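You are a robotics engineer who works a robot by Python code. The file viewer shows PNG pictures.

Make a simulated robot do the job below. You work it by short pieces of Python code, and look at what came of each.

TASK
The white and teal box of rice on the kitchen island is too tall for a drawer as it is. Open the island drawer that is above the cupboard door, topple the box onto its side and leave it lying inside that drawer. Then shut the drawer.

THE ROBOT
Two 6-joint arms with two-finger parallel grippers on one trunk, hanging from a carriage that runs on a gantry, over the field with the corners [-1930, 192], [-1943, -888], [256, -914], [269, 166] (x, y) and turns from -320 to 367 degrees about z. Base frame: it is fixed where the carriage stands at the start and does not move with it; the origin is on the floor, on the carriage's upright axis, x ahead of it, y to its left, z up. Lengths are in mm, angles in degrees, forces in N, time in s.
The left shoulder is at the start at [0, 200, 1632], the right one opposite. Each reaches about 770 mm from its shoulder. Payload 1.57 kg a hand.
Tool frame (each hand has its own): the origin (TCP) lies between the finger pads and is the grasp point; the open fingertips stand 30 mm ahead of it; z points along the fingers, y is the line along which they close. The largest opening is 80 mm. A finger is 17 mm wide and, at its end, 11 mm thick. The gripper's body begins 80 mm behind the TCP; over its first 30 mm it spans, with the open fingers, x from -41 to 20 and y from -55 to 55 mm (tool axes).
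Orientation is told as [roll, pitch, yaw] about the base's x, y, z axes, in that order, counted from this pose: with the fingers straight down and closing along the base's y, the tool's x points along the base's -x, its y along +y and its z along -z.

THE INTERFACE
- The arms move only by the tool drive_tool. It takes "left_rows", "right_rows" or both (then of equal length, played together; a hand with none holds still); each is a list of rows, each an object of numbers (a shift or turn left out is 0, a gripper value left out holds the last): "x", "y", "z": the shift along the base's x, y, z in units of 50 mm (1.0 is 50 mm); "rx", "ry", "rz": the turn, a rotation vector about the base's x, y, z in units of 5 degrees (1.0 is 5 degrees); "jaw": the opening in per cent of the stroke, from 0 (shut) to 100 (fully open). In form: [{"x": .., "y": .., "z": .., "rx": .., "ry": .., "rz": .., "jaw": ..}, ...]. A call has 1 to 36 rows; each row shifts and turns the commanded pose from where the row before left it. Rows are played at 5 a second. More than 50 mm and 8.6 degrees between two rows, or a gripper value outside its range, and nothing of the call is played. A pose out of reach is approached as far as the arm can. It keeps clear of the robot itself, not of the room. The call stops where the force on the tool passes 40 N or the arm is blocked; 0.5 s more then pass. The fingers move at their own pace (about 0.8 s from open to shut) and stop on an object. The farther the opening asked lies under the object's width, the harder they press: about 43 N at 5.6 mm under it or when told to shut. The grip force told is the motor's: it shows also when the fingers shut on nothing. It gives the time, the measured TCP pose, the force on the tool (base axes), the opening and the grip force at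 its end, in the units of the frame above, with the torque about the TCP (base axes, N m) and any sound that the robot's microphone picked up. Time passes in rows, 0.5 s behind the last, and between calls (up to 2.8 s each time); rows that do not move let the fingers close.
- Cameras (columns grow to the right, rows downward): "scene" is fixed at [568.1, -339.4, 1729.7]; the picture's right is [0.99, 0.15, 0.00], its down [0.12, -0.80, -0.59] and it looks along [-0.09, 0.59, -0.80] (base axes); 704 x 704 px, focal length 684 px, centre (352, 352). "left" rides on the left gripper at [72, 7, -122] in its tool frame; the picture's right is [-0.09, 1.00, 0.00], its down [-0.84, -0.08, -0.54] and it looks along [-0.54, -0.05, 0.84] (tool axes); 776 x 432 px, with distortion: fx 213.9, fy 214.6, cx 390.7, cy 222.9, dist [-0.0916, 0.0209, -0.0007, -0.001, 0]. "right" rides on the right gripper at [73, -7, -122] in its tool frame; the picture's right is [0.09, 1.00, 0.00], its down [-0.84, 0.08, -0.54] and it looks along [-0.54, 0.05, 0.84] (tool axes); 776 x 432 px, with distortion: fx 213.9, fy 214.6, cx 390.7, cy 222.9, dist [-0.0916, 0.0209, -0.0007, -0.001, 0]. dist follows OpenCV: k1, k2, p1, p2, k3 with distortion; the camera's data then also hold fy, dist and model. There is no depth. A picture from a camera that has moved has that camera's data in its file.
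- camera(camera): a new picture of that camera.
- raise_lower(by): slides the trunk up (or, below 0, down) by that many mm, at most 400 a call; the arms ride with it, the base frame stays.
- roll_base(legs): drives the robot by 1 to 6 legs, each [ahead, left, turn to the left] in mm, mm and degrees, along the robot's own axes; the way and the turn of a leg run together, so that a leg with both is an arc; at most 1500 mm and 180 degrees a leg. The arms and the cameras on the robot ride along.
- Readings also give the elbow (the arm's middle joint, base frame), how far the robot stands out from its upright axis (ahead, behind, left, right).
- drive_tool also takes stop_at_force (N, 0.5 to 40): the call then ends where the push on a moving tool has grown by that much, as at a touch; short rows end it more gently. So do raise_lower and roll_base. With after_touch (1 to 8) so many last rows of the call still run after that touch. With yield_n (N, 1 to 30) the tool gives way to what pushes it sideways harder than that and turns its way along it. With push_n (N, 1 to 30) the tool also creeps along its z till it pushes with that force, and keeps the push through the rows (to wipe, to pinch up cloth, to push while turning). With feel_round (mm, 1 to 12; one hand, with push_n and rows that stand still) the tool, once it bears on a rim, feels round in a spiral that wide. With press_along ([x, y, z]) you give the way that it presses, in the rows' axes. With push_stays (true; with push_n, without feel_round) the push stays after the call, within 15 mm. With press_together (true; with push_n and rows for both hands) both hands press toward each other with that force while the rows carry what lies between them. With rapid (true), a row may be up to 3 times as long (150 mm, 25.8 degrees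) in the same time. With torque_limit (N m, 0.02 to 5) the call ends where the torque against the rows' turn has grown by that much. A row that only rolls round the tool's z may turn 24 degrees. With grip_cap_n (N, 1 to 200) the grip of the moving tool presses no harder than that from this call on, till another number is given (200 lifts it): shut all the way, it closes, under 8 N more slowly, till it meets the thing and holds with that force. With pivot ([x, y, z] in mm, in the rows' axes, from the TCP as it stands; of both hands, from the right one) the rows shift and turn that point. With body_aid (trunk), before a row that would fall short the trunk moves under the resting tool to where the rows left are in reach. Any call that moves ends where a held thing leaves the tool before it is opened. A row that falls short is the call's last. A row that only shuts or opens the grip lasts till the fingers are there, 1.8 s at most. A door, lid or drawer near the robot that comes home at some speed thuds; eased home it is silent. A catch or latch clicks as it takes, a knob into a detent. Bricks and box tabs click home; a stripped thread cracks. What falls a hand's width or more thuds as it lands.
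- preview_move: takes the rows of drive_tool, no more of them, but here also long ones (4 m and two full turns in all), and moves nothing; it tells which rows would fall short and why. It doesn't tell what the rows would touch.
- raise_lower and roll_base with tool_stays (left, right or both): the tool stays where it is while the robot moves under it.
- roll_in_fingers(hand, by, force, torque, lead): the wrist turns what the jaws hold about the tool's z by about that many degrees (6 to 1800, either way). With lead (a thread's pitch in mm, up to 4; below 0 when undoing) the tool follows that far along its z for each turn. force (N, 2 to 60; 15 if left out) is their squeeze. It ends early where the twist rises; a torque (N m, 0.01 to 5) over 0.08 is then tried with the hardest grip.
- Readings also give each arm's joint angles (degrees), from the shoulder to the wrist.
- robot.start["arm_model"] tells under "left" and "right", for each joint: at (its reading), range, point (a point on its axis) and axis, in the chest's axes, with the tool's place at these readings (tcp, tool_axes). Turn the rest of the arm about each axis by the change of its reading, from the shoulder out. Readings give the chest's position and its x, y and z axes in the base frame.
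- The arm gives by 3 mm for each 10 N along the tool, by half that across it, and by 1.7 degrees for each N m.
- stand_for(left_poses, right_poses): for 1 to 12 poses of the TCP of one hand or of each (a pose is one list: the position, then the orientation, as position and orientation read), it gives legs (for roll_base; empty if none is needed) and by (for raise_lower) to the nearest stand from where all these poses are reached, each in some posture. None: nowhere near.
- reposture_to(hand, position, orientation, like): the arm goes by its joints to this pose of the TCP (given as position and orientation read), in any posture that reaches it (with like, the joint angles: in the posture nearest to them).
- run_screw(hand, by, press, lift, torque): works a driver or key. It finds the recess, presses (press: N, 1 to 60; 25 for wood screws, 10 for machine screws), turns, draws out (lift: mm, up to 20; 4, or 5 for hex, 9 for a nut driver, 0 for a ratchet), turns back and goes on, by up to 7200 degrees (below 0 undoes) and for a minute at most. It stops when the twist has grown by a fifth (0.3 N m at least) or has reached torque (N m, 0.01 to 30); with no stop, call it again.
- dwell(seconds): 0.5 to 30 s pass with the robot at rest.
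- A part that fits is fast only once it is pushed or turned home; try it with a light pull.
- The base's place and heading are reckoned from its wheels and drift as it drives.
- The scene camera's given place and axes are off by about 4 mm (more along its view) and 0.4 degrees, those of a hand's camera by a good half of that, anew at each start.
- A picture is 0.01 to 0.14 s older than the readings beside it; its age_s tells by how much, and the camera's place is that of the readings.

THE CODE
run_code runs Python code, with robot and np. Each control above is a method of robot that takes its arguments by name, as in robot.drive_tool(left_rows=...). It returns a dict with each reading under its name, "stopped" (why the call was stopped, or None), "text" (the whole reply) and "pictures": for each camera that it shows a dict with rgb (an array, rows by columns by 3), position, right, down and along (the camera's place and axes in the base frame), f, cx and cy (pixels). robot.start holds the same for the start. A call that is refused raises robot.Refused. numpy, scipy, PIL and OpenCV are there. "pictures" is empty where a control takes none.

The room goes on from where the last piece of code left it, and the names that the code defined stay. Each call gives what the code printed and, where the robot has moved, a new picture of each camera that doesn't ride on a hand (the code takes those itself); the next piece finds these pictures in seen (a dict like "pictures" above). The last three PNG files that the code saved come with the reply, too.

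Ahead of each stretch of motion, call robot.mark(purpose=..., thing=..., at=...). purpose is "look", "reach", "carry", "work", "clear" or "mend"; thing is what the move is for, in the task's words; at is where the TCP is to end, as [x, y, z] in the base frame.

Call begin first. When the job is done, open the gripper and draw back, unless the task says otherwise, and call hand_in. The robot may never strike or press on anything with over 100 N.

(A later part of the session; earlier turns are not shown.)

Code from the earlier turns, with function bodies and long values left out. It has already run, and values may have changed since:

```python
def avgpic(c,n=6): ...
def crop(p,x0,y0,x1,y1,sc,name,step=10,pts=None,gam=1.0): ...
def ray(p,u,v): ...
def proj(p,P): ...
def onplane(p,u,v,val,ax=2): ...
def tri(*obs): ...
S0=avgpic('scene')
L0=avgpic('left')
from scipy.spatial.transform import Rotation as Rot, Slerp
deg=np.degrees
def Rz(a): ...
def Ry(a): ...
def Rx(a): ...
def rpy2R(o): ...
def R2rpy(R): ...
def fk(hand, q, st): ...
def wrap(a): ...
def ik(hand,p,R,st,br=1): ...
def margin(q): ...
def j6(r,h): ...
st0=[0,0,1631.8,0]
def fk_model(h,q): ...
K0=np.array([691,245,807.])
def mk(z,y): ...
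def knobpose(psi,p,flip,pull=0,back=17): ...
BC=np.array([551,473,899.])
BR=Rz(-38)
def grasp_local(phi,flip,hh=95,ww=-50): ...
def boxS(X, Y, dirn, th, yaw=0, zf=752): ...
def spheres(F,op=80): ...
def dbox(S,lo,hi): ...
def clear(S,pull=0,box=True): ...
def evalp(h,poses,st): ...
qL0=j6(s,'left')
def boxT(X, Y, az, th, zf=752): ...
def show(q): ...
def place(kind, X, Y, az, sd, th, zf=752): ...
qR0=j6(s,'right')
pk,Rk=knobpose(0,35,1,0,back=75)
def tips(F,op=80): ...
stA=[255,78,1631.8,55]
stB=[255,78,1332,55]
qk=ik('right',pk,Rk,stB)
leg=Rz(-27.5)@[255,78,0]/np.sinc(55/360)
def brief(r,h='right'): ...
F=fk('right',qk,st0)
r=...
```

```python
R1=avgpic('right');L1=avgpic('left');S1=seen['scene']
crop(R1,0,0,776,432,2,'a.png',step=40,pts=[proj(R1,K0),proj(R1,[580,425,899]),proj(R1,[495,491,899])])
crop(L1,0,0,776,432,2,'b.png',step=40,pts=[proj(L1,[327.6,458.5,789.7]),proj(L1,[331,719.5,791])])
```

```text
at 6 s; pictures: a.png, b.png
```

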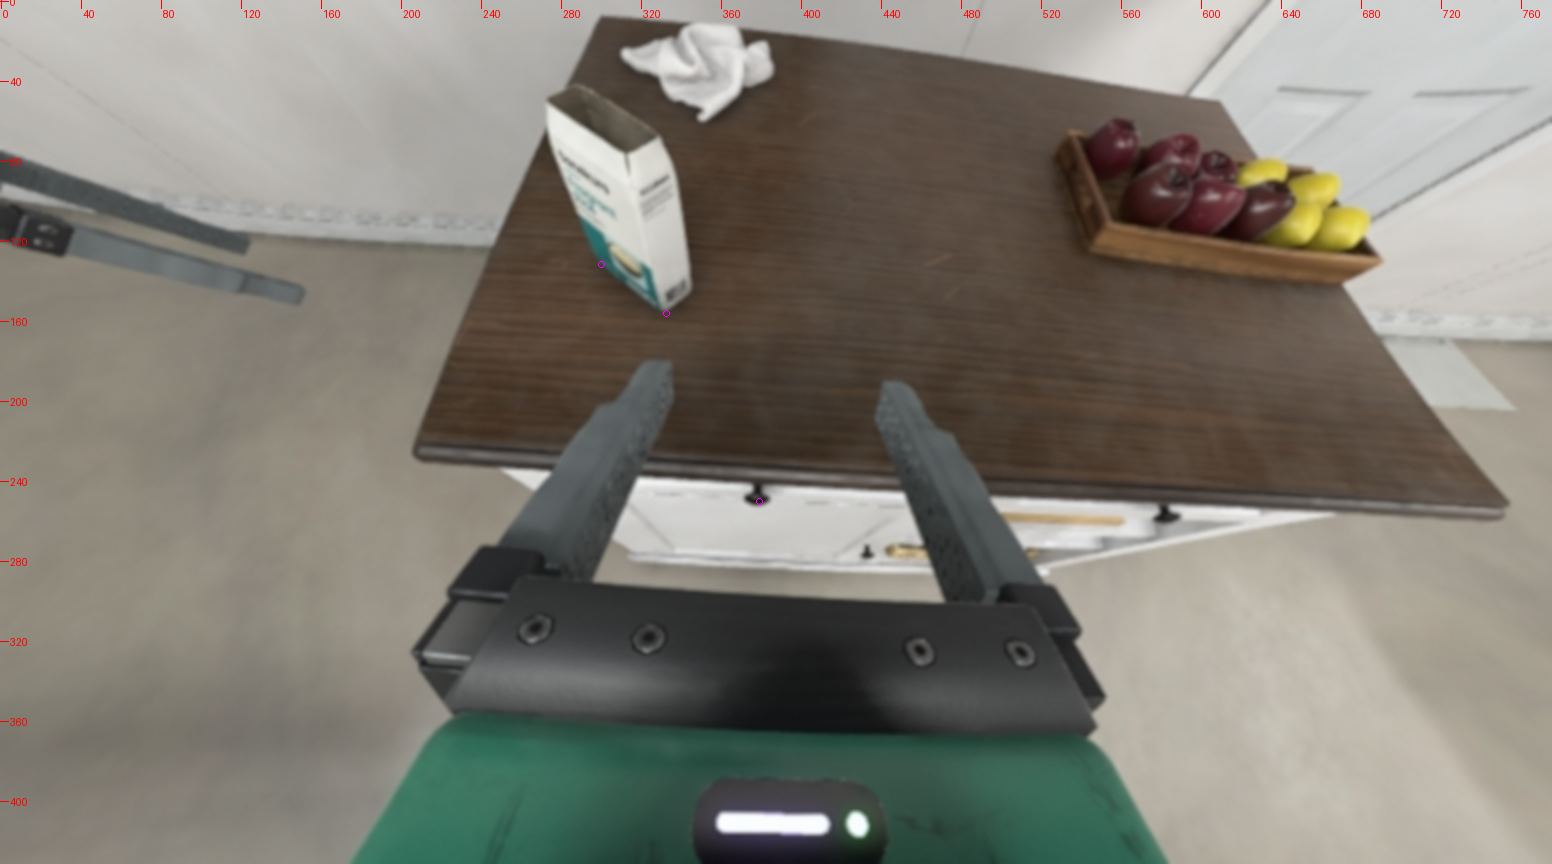

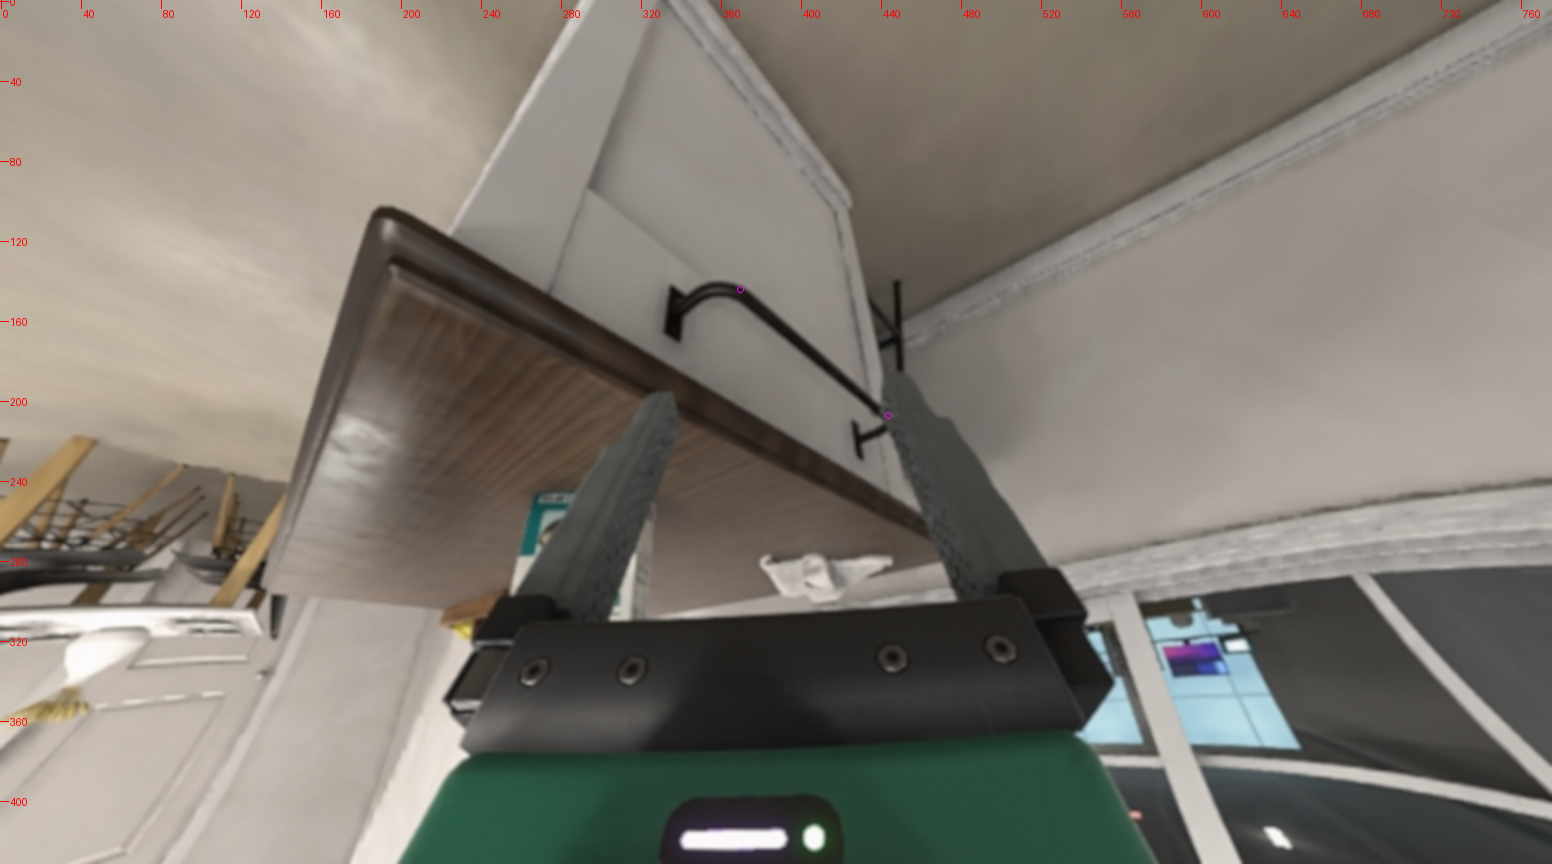

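```python
r=robot.raise_lower(by=-300);brief(r)
R2=avgpic('right')
crop(R2,0,0,776,432,2,'a.png',step=40,pts=[proj(R2,K0)])
crop(R2,320,120,460,230,8,'b.png',pts=[proj(R2,K0)],gam=0.7)
crop(R1,340,220,420,280,12,'c.png',pts=[proj(R1,K0)],gam=0.7)
```

```text
stopped None
  clock 10.3
  right_position [694.3, 179.8, 849.0]
  right_orientation [0.0, 55.0, -91.8]
  right_contact_force [-1.0, 1.0, 0.0]
  right_wrist_torque [0.0, 0.04, -0.02]
  right_width 79.8
  right_grasp_force 0.0
  right_joint angles [47.3, 0.9, 0.0, 85.0, -124.8, 80.5, -88.3]
  left_position [229.6, 380.7, 700.1]
  robot x, y, heading [256.6, 77.3, 54.4]
  chest position [257.5, 76.9, 1331.5]
  >> []
at 10 s; pictures: scene, a.png, b.png, c.png
```

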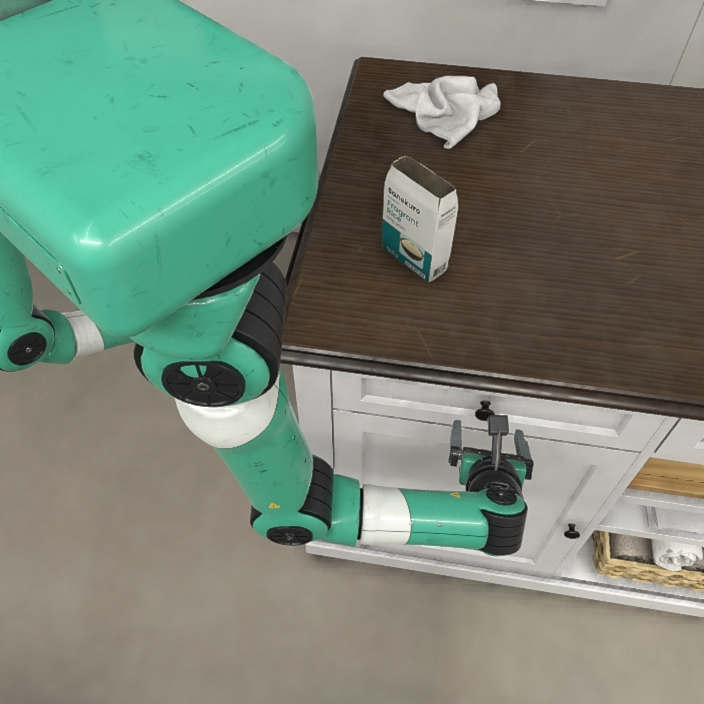

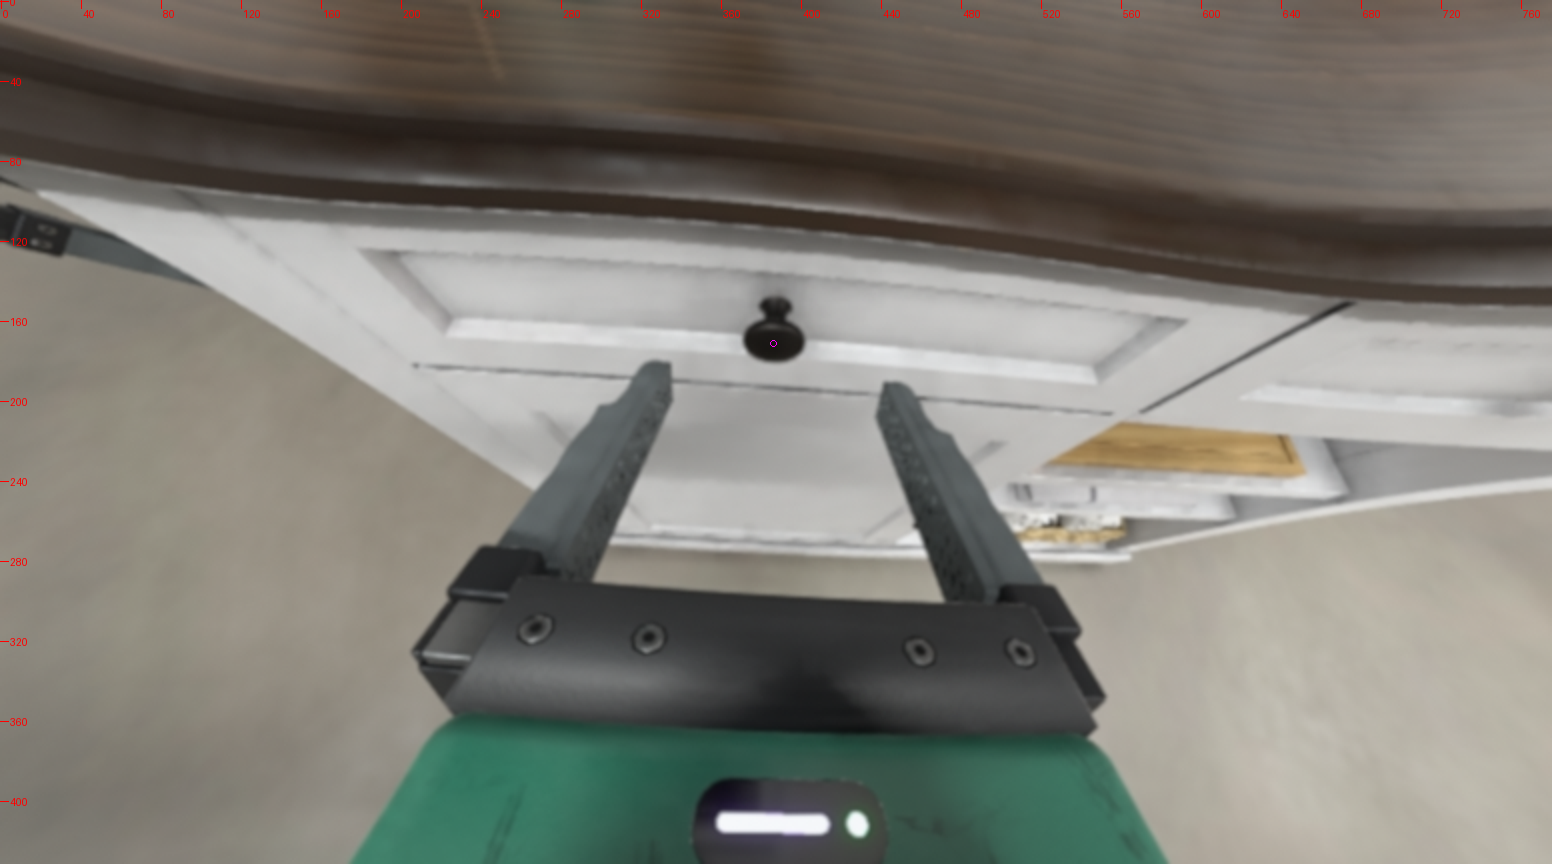

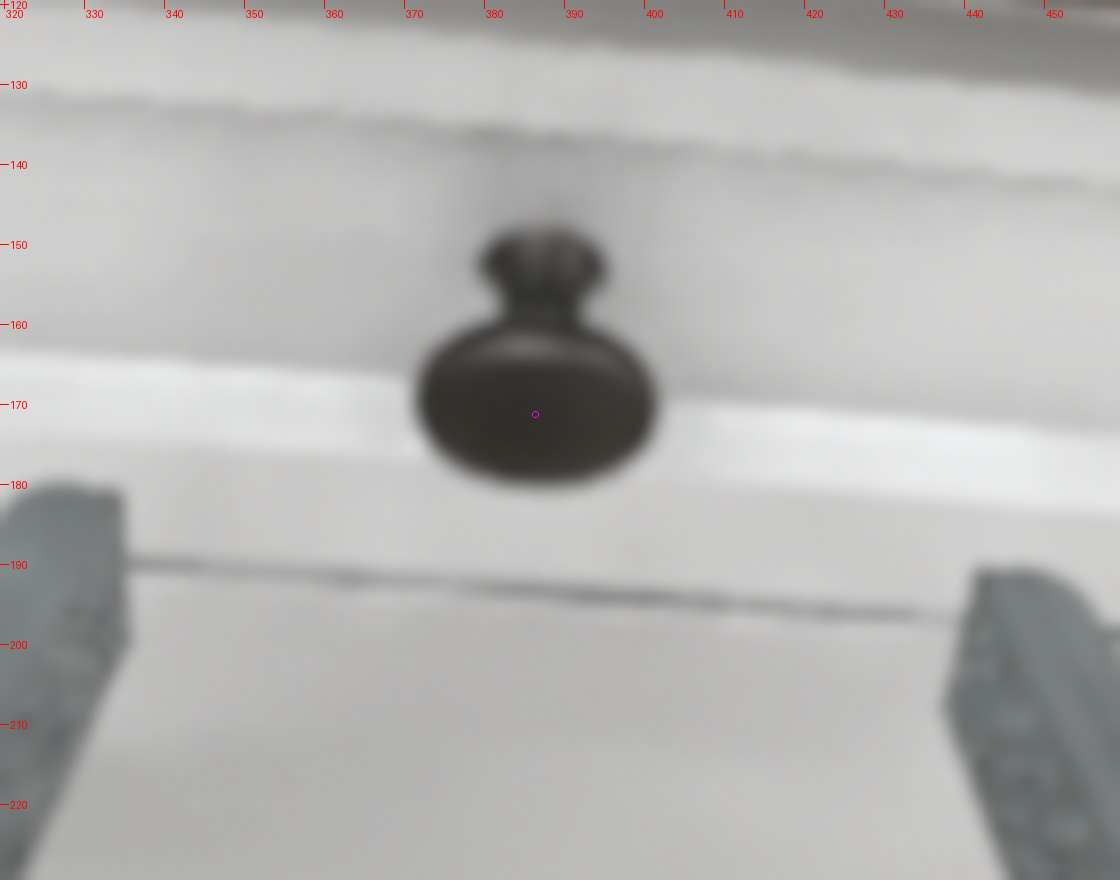

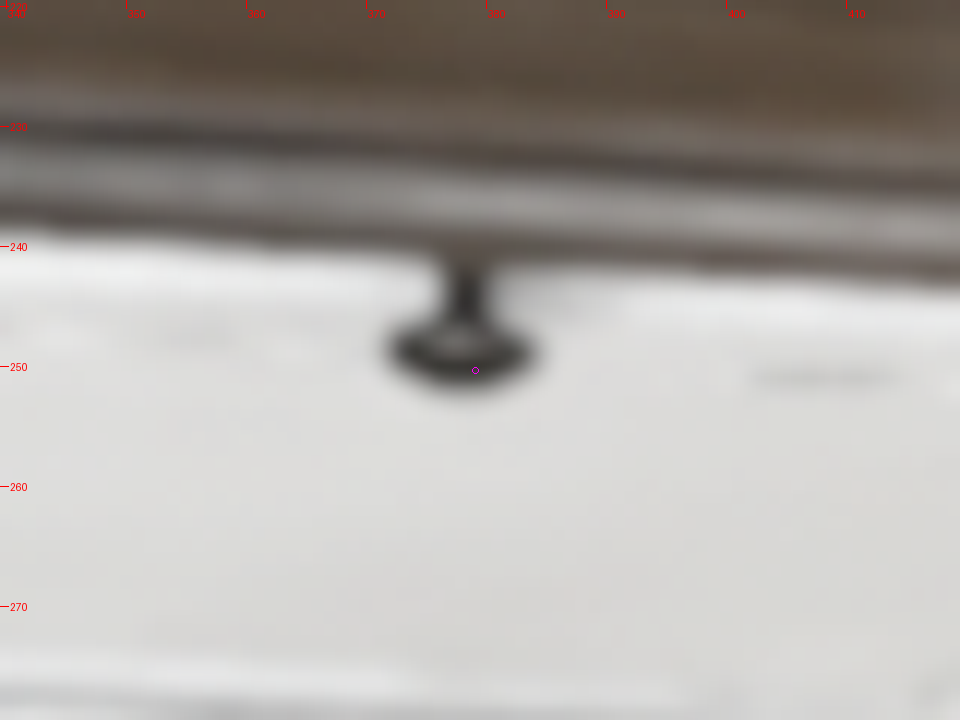

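```python
print(tri((R1,378,248.8),(R2,386.6,169.7)),tri((R1,378,248.8),(R2,386.6,169.7),(S0,484.5,414)),tri((R1,378,248.8),(R2,386.6,169.7),(S0,484.5,414),(L0,415.5,237)))
for z in(800,804,808,812):
    k=onplane(R2,386.6,169.7,z);print(z,k,onplane(R2,387.3,152.8,z),np.linalg.norm(onplane(R2,371.6,169,z)-onplane(R2,401.7,170.5,z)))
print('drawer corners',tri((R2,207,182.5),(S0,332,408.3)),tri((R2,556,206.5),(S0,640,452)))
a=onplane(R2,207,182.5,735);b=onplane(R2,556,206.5,735);print(a,b,deg(np.arctan2(*(b-a)[[1,0]])))
a=onplane(R1,215,230.5,880);b=onplane(R1,740,259,880);print(a,b,deg(np.arctan2(*(b-a)[[1,0]])))
Rn=rpy2R(r['right_orientation']);pn=np.array(r['right_position'])
print([proj(R2,pn+Rn@[x,y,30]) for y in(-40,40) for x in(8.5,-8.5)])
```

```text
(array([689.8, 249.5, 803.6]), [1.4, 1.4]) (array([690.4, 249. , 803.4]), [2.1, 0.9, 1.5]) (array([690.1, 246.1, 807.6]), [2.9, 0.9, 1.2, 1.8])
800 [691.3 252.  800. ] [691.4 273.5 800. ] 30.42206545716207
804 [691.2 249.1 804. ] [691.2 270.1 804. ] 29.741101484981744
808 [691.  246.1 808. ] [691.1 266.7 808. ] 29.060137512801305
812 [690.9 243.2 812. ] [690.9 263.3 812. ] 28.37917354062075
drawer corners (array([441.4, 274.2, 718.9]), [0.1, 0.1]) (array([962.9, 271. , 712.5]), [1.1, 1.1])
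[456.5 264.9 735. ] [940.  259.5 735. ] -0.6410123898825021
[364.8 248.6 880. ] [1542.7  235.9  880. ] -0.6180206564908949
[array([340.3, 181.4]), array([341. , 201.3]), array([444. , 190.6]), array([439.4, 209.7])]
at 10 s; pictures: none, as the robot has not moved
```

```python
YAW=-0.65;ex=Rz(YAW)@[1,0,0];ey=Rz(YAW)@[0,1,0]
K0=np.array([694,248,805.])
def cur(r): return np.array(r['right_position'],float),rpy2R(r['right_orientation'])
def stand(r): return [*r['chest position'],r['robot x, y, heading'][2]]
def torows(p,R,poses):
    rows=[]
    for ps in poses:
        d=(ps[0]-p)/50;w=Rot.from_matrix(ps[1]@R.T).as_rotvec(degrees=True)/5
        row=dict(x=d[0],y=d[1],z=d[2],rx=w[0],ry=w[1],rz=w[2]);row={k:round(float(v),4) for k,v in row.items()}
        if len(ps)>2 and ps[2] is not None: row['jaw']=float(ps[2])
        rows.append(row);p,R=ps[0],ps[1]
    return rows
def ease(n): t=np.arange(1,n+1)/n;return t*t*(3-2*t)
def line(p,R,p1,R1_,n,jaw=None):
    sl=Slerp([0,1],Rot.from_matrix([R,R1_]));return [(p+t*(p1-p),sl(t).as_matrix(),jaw) for t in ease(n)]
p,R=cur(r);pg,Rg=knobpose(0,35,1,0,17)
rows=torows(p,R,line(p,R,pg,Rg,5,70))+[{},{'jaw':0}]
r=robot.drive_tool(right_rows=rows,grip_cap_n=35);brief(r)
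R3=avgpic('right',3);crop(R3,290,110,490,280,6,'a.png',gam=0.7)
```

```text
stopped None
  clock 12.8
  right_position [693.9, 231.5, 815.7]
  right_orientation [-0.1, 55.0, -90.8]
  right_contact_force [0.7, 0.3, 2.3]
  right_wrist_torque [0.0, 0.03, 0.04]
  right_width 31.5
  right_grasp_force 31.3
  right_joint angles [36.8, 6.0, 0.0, 69.8, -122.3, 67.1, -91.6]
  left_position [229.8, 379.9, 699.2]
  robot x, y, heading [256.6, 77.3, 54.4]
  chest position [257.8, 76.9, 1331.8]
  >> ["right joints allow a turn about the tool's z of: [260.0, -80.0]"]
at 13 s; pictures: scene, a.png
```

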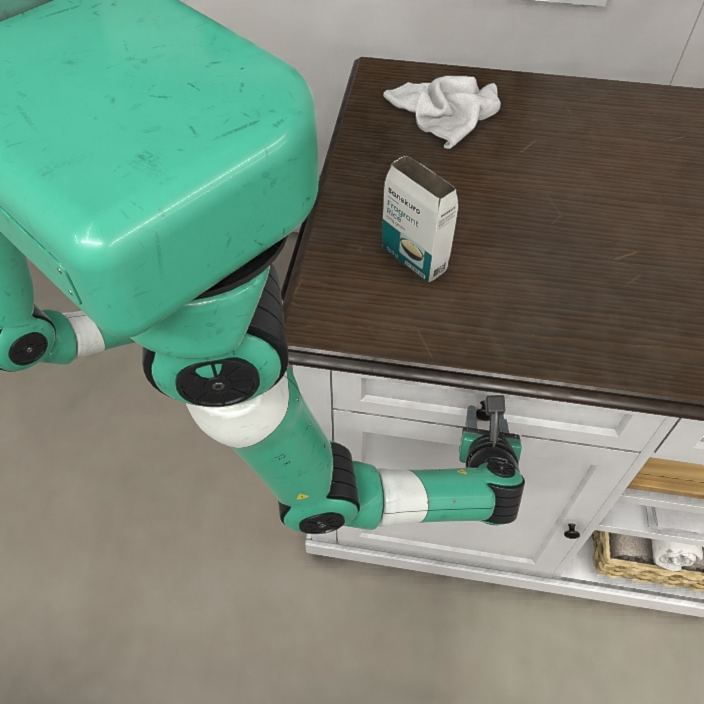

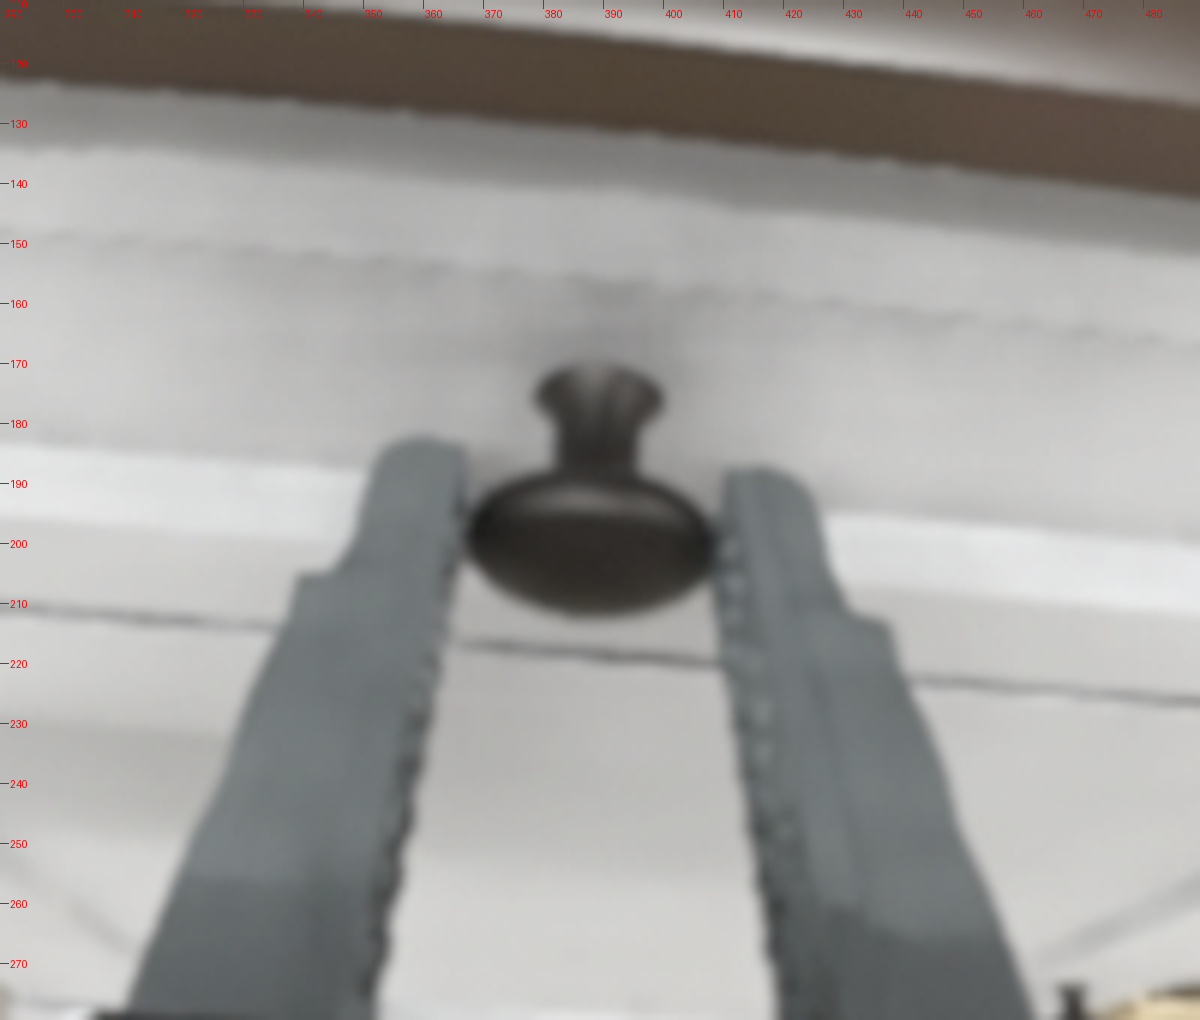

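```python
p,R=cur(r);p_shut=p.copy();R_shut=R.copy()
k,_=tri((R2,386.6,169.7),(R3,388,199.7),(R1,378,248.8));print(k,_,R.T@(k-p))
robot.mark(purpose='work',thing='drawer above the cupboard door',at=(p-300*ey).round().tolist())
steps=[3,8,15,22,26,26,26,26,22,16,10]
rows=[dict(x=float(-d*ey[0]/50),y=float(-d*ey[1]/50)) for d in steps]
r=robot.drive_tool(right_rows=rows,yield_n=8);brief(r)
R4=avgpic('right',3);crop(R4,0,0,776,432,2,'a.png',step=40)
```

```text
[690.7 249.3 804.1] [0.5, 1.9, 2.3] [ 0.7 -3.4 21.2]
  stopped None
  clock 15.5
  right_position [691.0, 33.3, 815.0]
  right_orientation [0.0, 55.4, -90.6]
  right_contact_force [2.3, 2.4, 3.5]
  right_wrist_torque [0.18, -0.05, 0.07]
  right_width 31.6
  right_grasp_force 31.8
  right_joint angles [77.4, 7.8, 0.0, 67.1, -129.7, 99.0, -115.4]
  left_position [229.7, 380.8, 700.5]
  robot x, y, heading [256.6, 77.3, 54.4]
  chest position [257.9, 77.3, 1331.8]
  >> ["right joints allow a turn about the tool's z of: [280.0, -50.0]"]
at 16 s; pictures: scene, a.png
```

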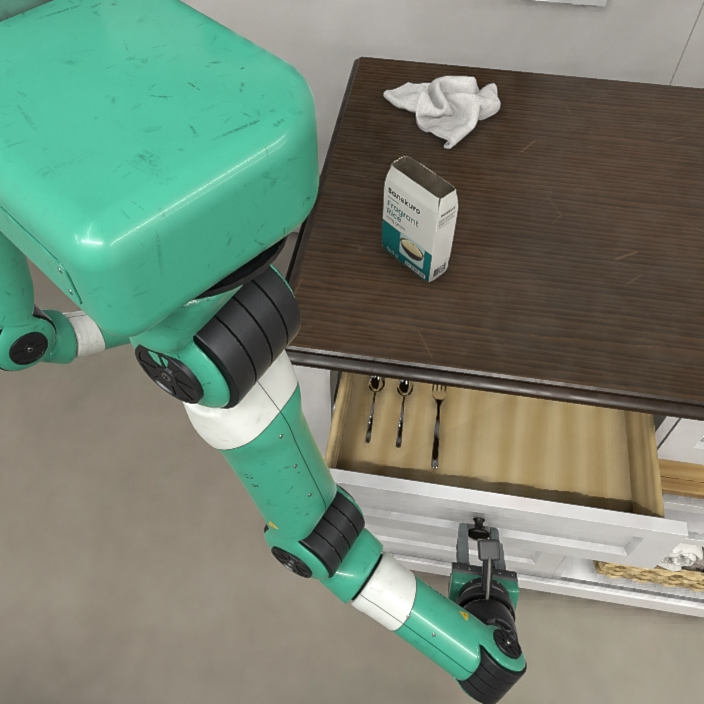

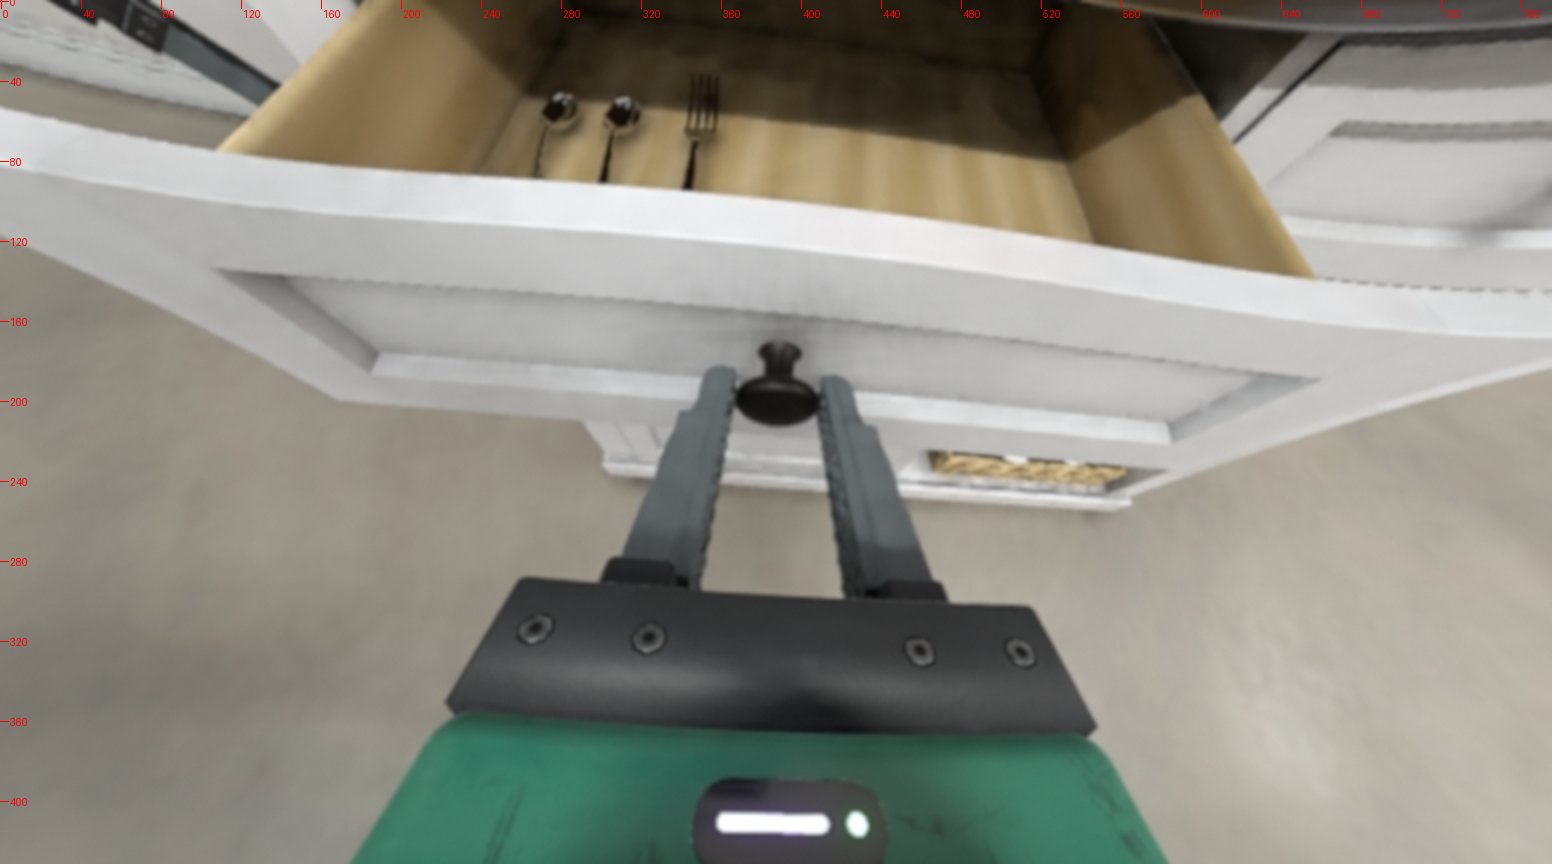

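```python
S4=avgpic('scene',4)
crop(S4,310,360,704,580,4,'a.png',step=20)
crop(R4,220,0,680,150,3,'b.png',step=20,gam=0.6)
print('fork neck',tri((S4,439,400),(R4,349.5,69.5)),'spoon',tri((S4,405,387),(R4,311,57)),tri((S4,376,383),(R4,280,55)))
for z in(735,745):
    print(z,onplane(R4,516,36,z),onplane(R4,547,120,z),onplane(R4,236,87,z),onplane(R4,290,7,z),onplane(S4,632,502,z),onplane(S4,435,469,z),onplane(S4,446,392,z))
```

```text
fork neck (array([621.8, 302.8, 742.7]), [0.2, 0.2]) spoon (array([562. , 316.3, 749.2]), [0.1, 0.1]) (array([512.2, 319.3, 747.1]), [0.8, 0.8])
735 [939.2 500.3 735. ] [933.1 252.5 735. ] [460.4 256.9 735. ] [476.5 504.9 735. ] [932.9 164.8 735. ] [625.7 176.1 735. ] [633.2 326.1 735. ]
745 [927.  475.1 745. ] [921.1 239.1 745. ] [471.  243.3 745. ] [486.4 479.4 745. ] [929.3 159.7 745. ] [625.1 171.  745. ] [632.6 319.4 745. ]
at 16 s; pictures: a.png, b.png
```

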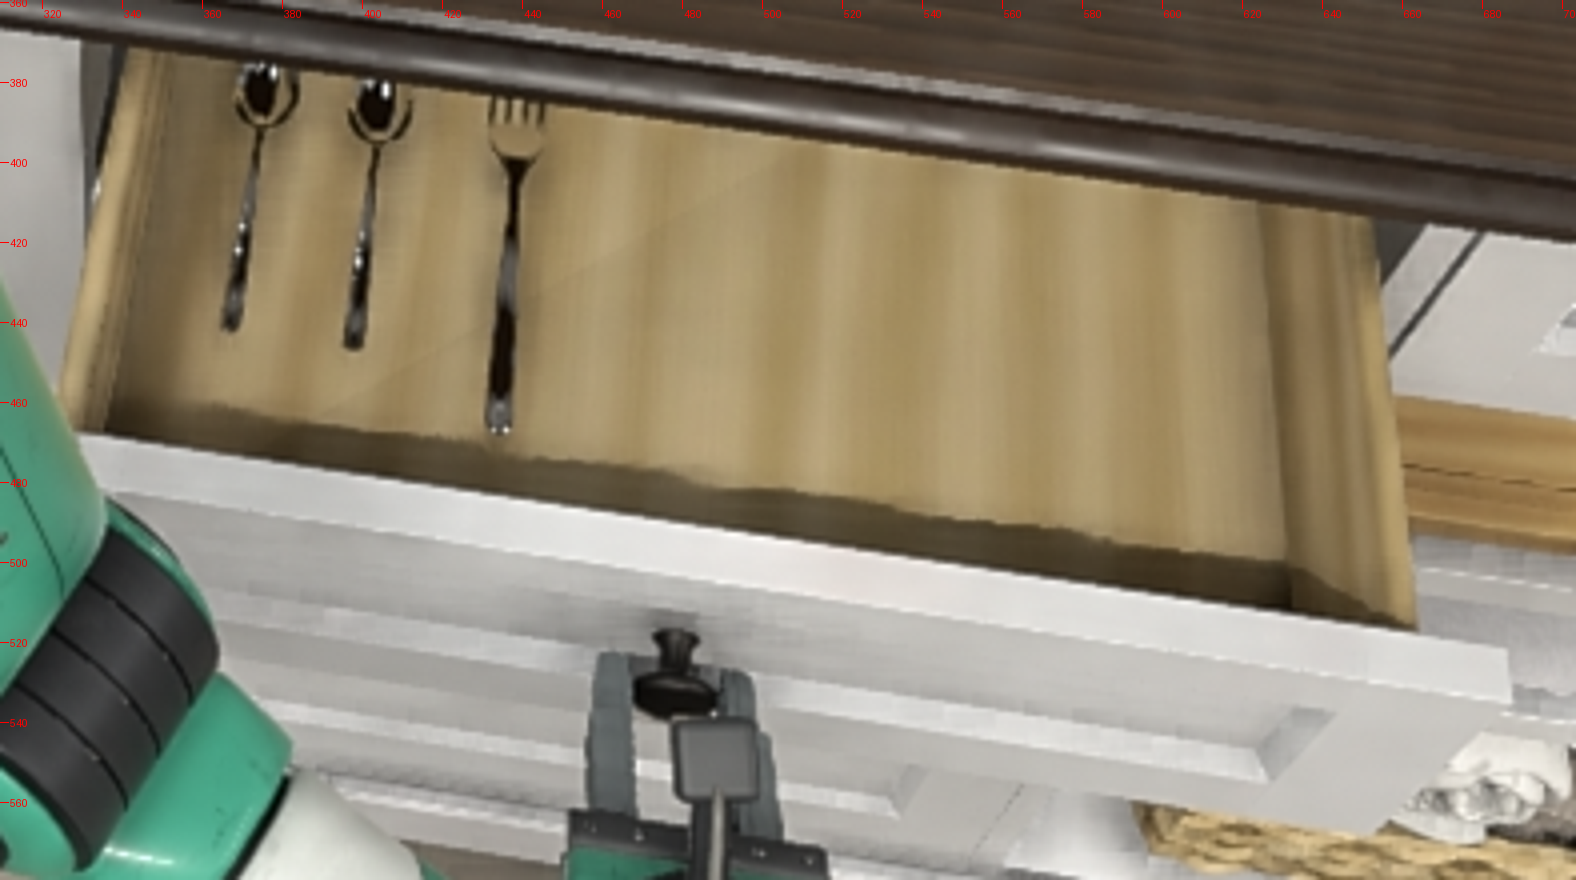

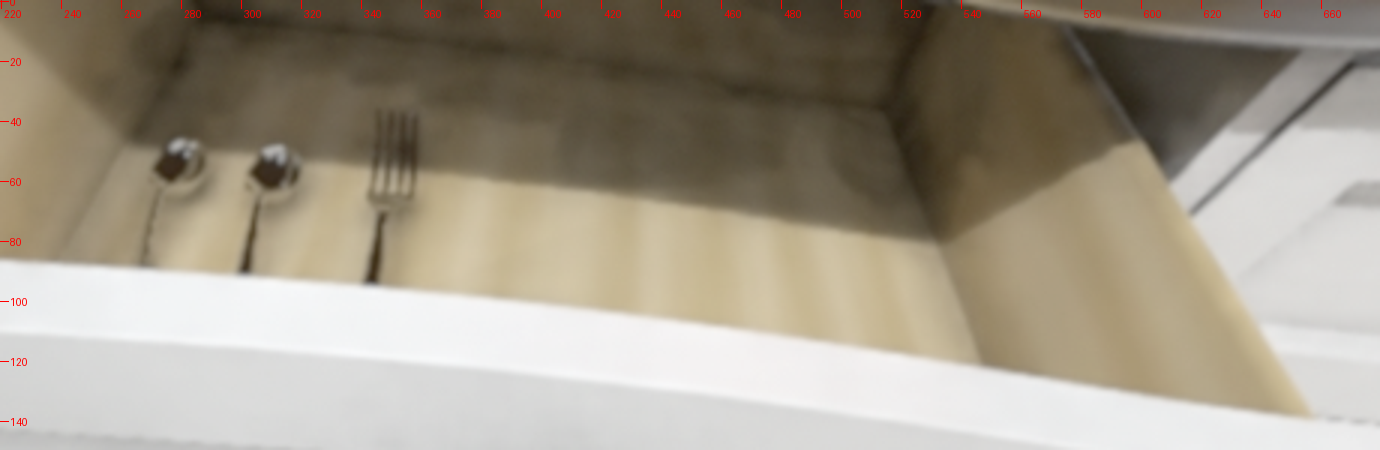

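```python
rows=[dict(x=float(-d*ey[0]/50),y=float(-d*ey[1]/50)) for d in [20]*5]
r=robot.drive_tool(right_rows=rows,yield_n=8,stop_at_force=18);brief(r)
R5=avgpic('right',3);S5=avgpic('scene',3);crop(R5,0,0,776,432,2,'a.png',step=40)
crop(R1,250,25,370,170,8,'b.png')
```

```text
stopped None
  clock 20.0
  right_position [689.3, -66.4, 815.3]
  right_orientation [0.0, 55.4, -90.6]
  right_contact_force [1.5, 4.6, 2.7]
  right_wrist_torque [0.14, -0.04, 0.04]
  right_width 31.6
  right_grasp_force 31.4
  right_joint angles [93.0, 20.2, 0.0, 48.5, -137.8, 105.5, -130.5]
  left_position [229.6, 380.9, 700.6]
  robot x, y, heading [256.6, 77.3, 54.4]
  chest position [257.9, 77.4, 1331.7]
  >> ["right joints allow a turn about the tool's z of: [300.0, -40.0]"]
at 20 s; pictures: scene, a.png, b.png
```

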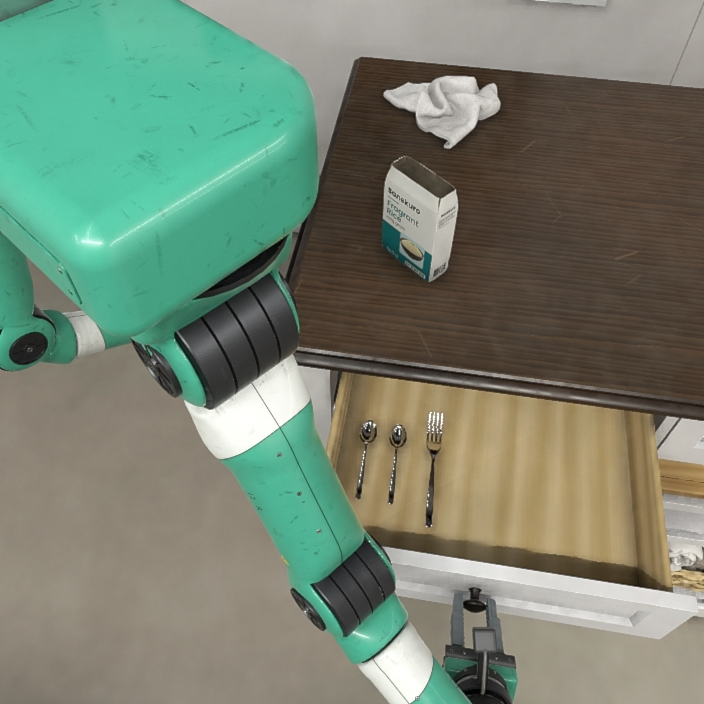

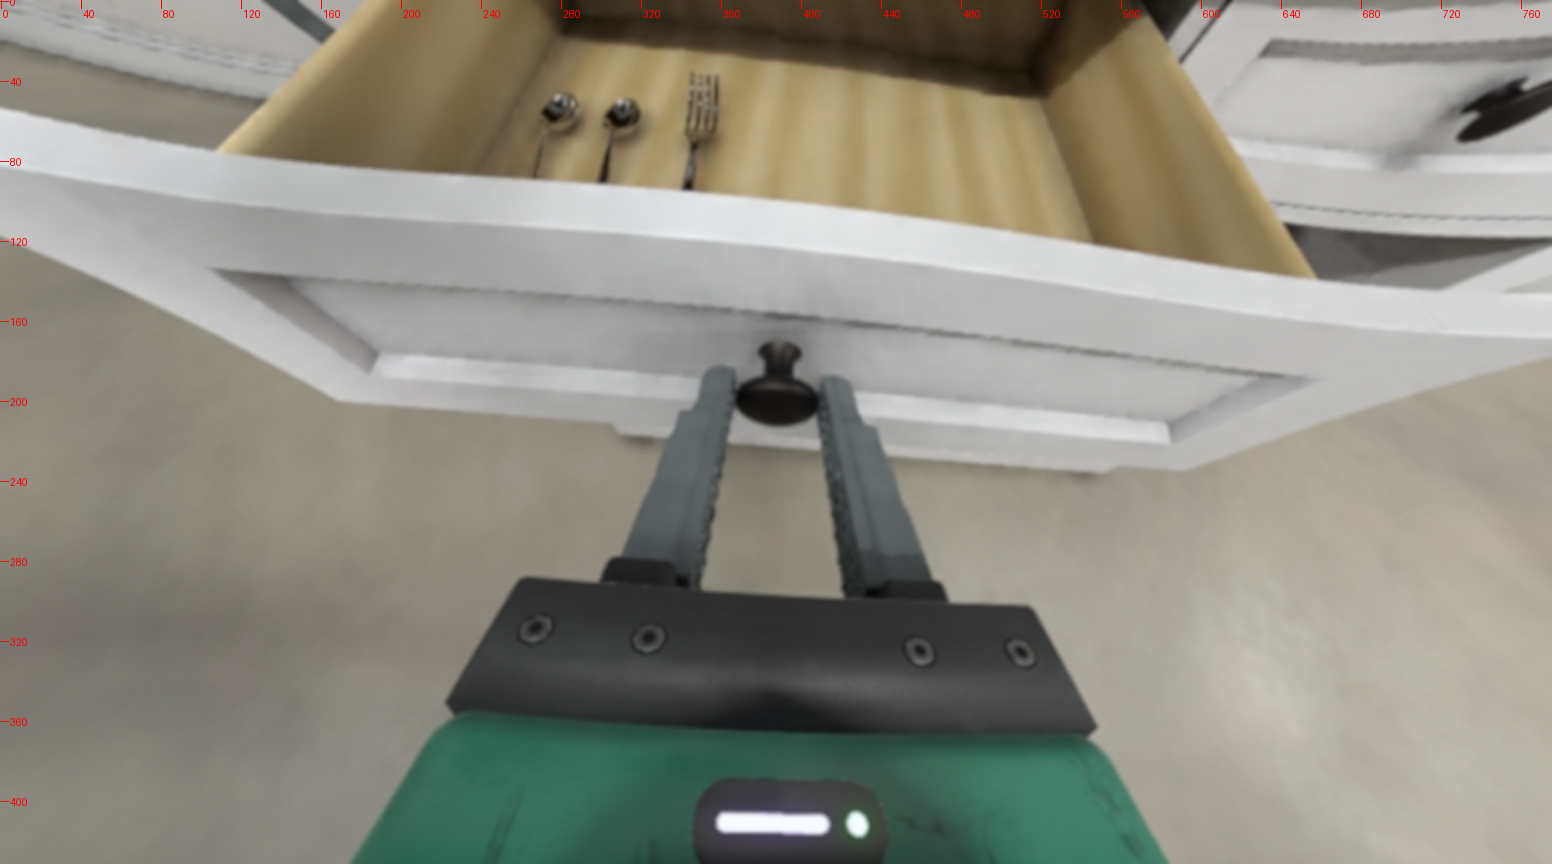

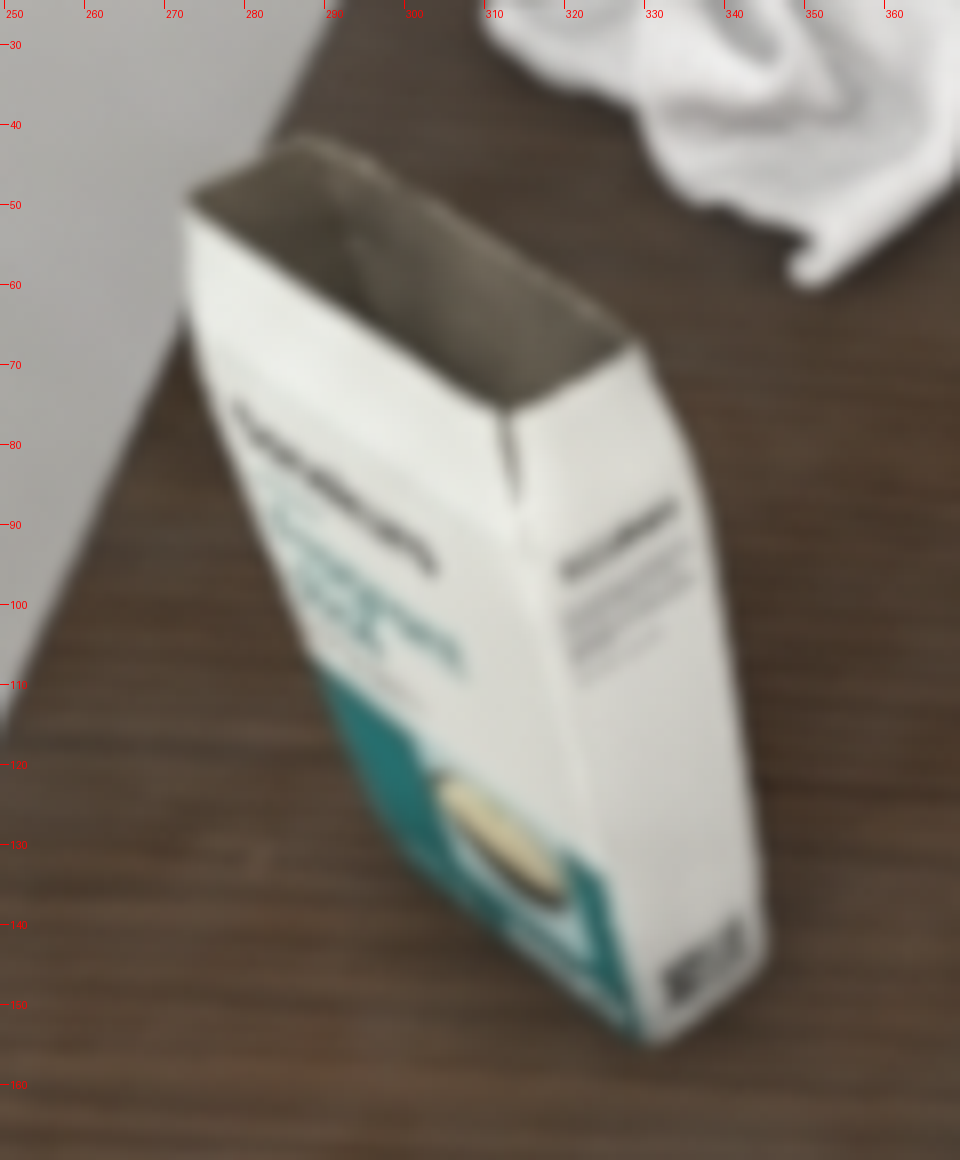

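```python
p_open,R_open=cur(r);ST=stand(r);PULL=298
for n,a,b in [('tl',(391,164.5),(272.5,49.5)),('tr',(439,198),(312.7,76)),('tb',(455,188),(329.3,67)),('tlb',(405.5,155),(288,41)),('br',(428.5,281.5),(331,155.3)),('bb',(446.5,269),(345.5,144.5))]:
    z=1074 if n[0]=='t' else 899
    print(n,onplane(S0,*a,z),onplane(R1,*b,z))
print('front top',onplane(S5,697,597,866),onplane(R5,390,98,866),onplane(R5,390,122,866))
def clear2(S,box=True,pull=298):
    B=[([350,240,866],[2200,1090,900]),([372,262,0],[465,1070,870]),([930,258,0],[2200,1070,870]),([372,258,0],[2200,1070,738]),
       ([440,260-pull,725],[958,286-pull,868]),([448,262-pull,730],[466,262,852]),([927,262-pull,730],[945,262,852]),([448,262-pull,725],[945,262,738])]
    d=min(dbox(S,*b) for b in B)
    if box:
        S2=S.copy();S2[:,:3]=(S[:,:3]-BC)@BR;d=min(d,dbox(S2,[-54,-21,0],[54,21,176]))
    return d
from scipy.interpolate import PchipInterpolator,CubicSpline
def flow(way,vmax=44,wmax=7.5,ramp=(0.3,0.65),rampend=(0.65,0.3)):
    P=np.array([w[0] for w in way]);R0_=way[0][1]
    V=np.array([Rot.from_matrix(w[1]@R0_.T).as_rotvec(degrees=True) for w in way])
    d=np.r_[0,np.cumsum(np.maximum(np.linalg.norm(np.diff(P,axis=0),axis=1)/vmax,np.linalg.norm(np.diff(V,axis=0),axis=1)/wmax))]
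    f=PchipInterpolator(d,np.c_[P,V]);u=np.linspace(0,d[-1],600);X=f(u)
    c=np.r_[0,np.cumsum(np.maximum(np.linalg.norm(np.diff(X[:,:3],axis=0),axis=1)/vmax,np.linalg.norm(np.diff(X[:,3:],axis=0),axis=1)/wmax))]
    n=max(0,int(np.ceil(c[-1]-sum(ramp)-sum(rampend))));w=np.cumsum([*ramp,*[1]*n,*rampend]);w=w/w[-1]*c[-1]
    Y=f(np.interp(w,c,u));return [[y[:3],Rot.from_rotvec(y[3:],degrees=True).as_matrix()@R0_,None] for y in Y]
def check(poses,st,box=True,op=80):
    for ps in poses:
        q=ik('right',ps[0],ps[1],st)
        if q is None: print(ps[0],'OUT');continue
        F=fk('right',q,st);print(ps[0],show(q),round(clear2(spheres(F),box)),round(clear2(tips(F,op),box)))
BC=np.array([550,474,899.])
g,G=grasp_local(-40,1,147,37)
pre=BC+BR@(g+[60,0,25]);Rb=BR@G
way=[(p_open,R_open),(p_open+[3,-16,22],Rx(4)@R_open),(p_open+[8,-18,70],Rx(11)@R_open),(np.array([702,-35,935.]),Rx(14)@R_open),(np.array([700,150,1010.]),Rz(10)@Rx(2)@R_open),(np.array([675,330,1062.]),Rz(35)@Rx(-8)@R_open),(pre,Rb)]
poses=flow(way);poses[0][2]=100
check(poses,ST)
rows=[{'jaw':60}]+torows(p_open,R_open,poses);print(len(rows))
print(robot.preview_move(right_rows=rows)['text'])
```

```text
tl [ 502.7  492.3 1074. ] [ 500.8  494.4 1074. ]
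tr [ 579.   428.4 1074. ] [ 577.5  431.7 1074. ]
tb [ 600.3  453.3 1074. ] [ 598.3  455.9 1074. ]
tlb [ 521.8  517.8 1074. ] [ 519.5  521.  1074. ]
br [579.8 427.4 899. ] [575.3 427.6 899. ]
bb [607.  459.7 899. ] [603.3 460.1 899. ]
front top [953.  -18.9 866. ] [684.5 -21.1 866. ] [685.3 -39.1 866. ]
[690.6 -75.7 824.5] [94, 22, 47, -137, 107, -131] 97 9
[693.8 -83.4 850.8] [96, 24, 46, -134, 113, -130] 112 16
[698.2 -82.4 894. ] [97, 24, 53, -127, 121, -122] 128 19
[701.5 -51.6 924.1] [93, 18, 68, -118, 123, -110] 111 38
[702.  -14.6 947.3] [88, 13, 81, -112, 122, -98] 98 63
[701.7  24.9 966.1] [81, 9, 93, -110, 120, -89] 98 95
[701.3  65.7 981.8] [73, 8, 101, -110, 117, -81] 103 126
[700.8 107.1 995.9] [64, 9, 107, -113, 115, -74] 105 128
[ 700.   148.6 1009.5] [54, 11, 109, -115, 113, -68] 111 108
[ 698.   190.  1023.6] [46, 15, 109, -118, 112, -63] 118 103
[ 693.6  231.3 1037.2] [38, 20, 106, -120, 112, -60] 130 114
[ 687.2  272.7 1049.5] [30, 27, 101, -123, 113, -60] 150 125
[ 678.8  314.3 1059.4] [23, 34, 92, -126, 113, -62] 179 121
[ 666.7  353.2 1065.3] [17, 40, 82, -129, 113, -66] 167 87
[ 647.5  386.4 1069.4] [11, 46, 73, -133, 113, -70] 135 55
[ 633.2  405.8 1070.8] [7, 50, 67, -135, 112, -73] 114 36
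[ 626.4  414.3 1071. ] [6, 52, 64, -136, 112, -75] 105 28
18
right hand would fall short: row 4, 5, 6, 7, 8, 9, 10, 11, 12, 13, 14, 15, 16, 17, 18 (row 4: joint 5 at its end (1 is at the shoulder); short by 29.0 mm and 4.0 degrees; another posture of the arm reaches the last pose; with body_aid the robot looks for a place from which the rows are in reach)
at 20 s; pictures: scene
```

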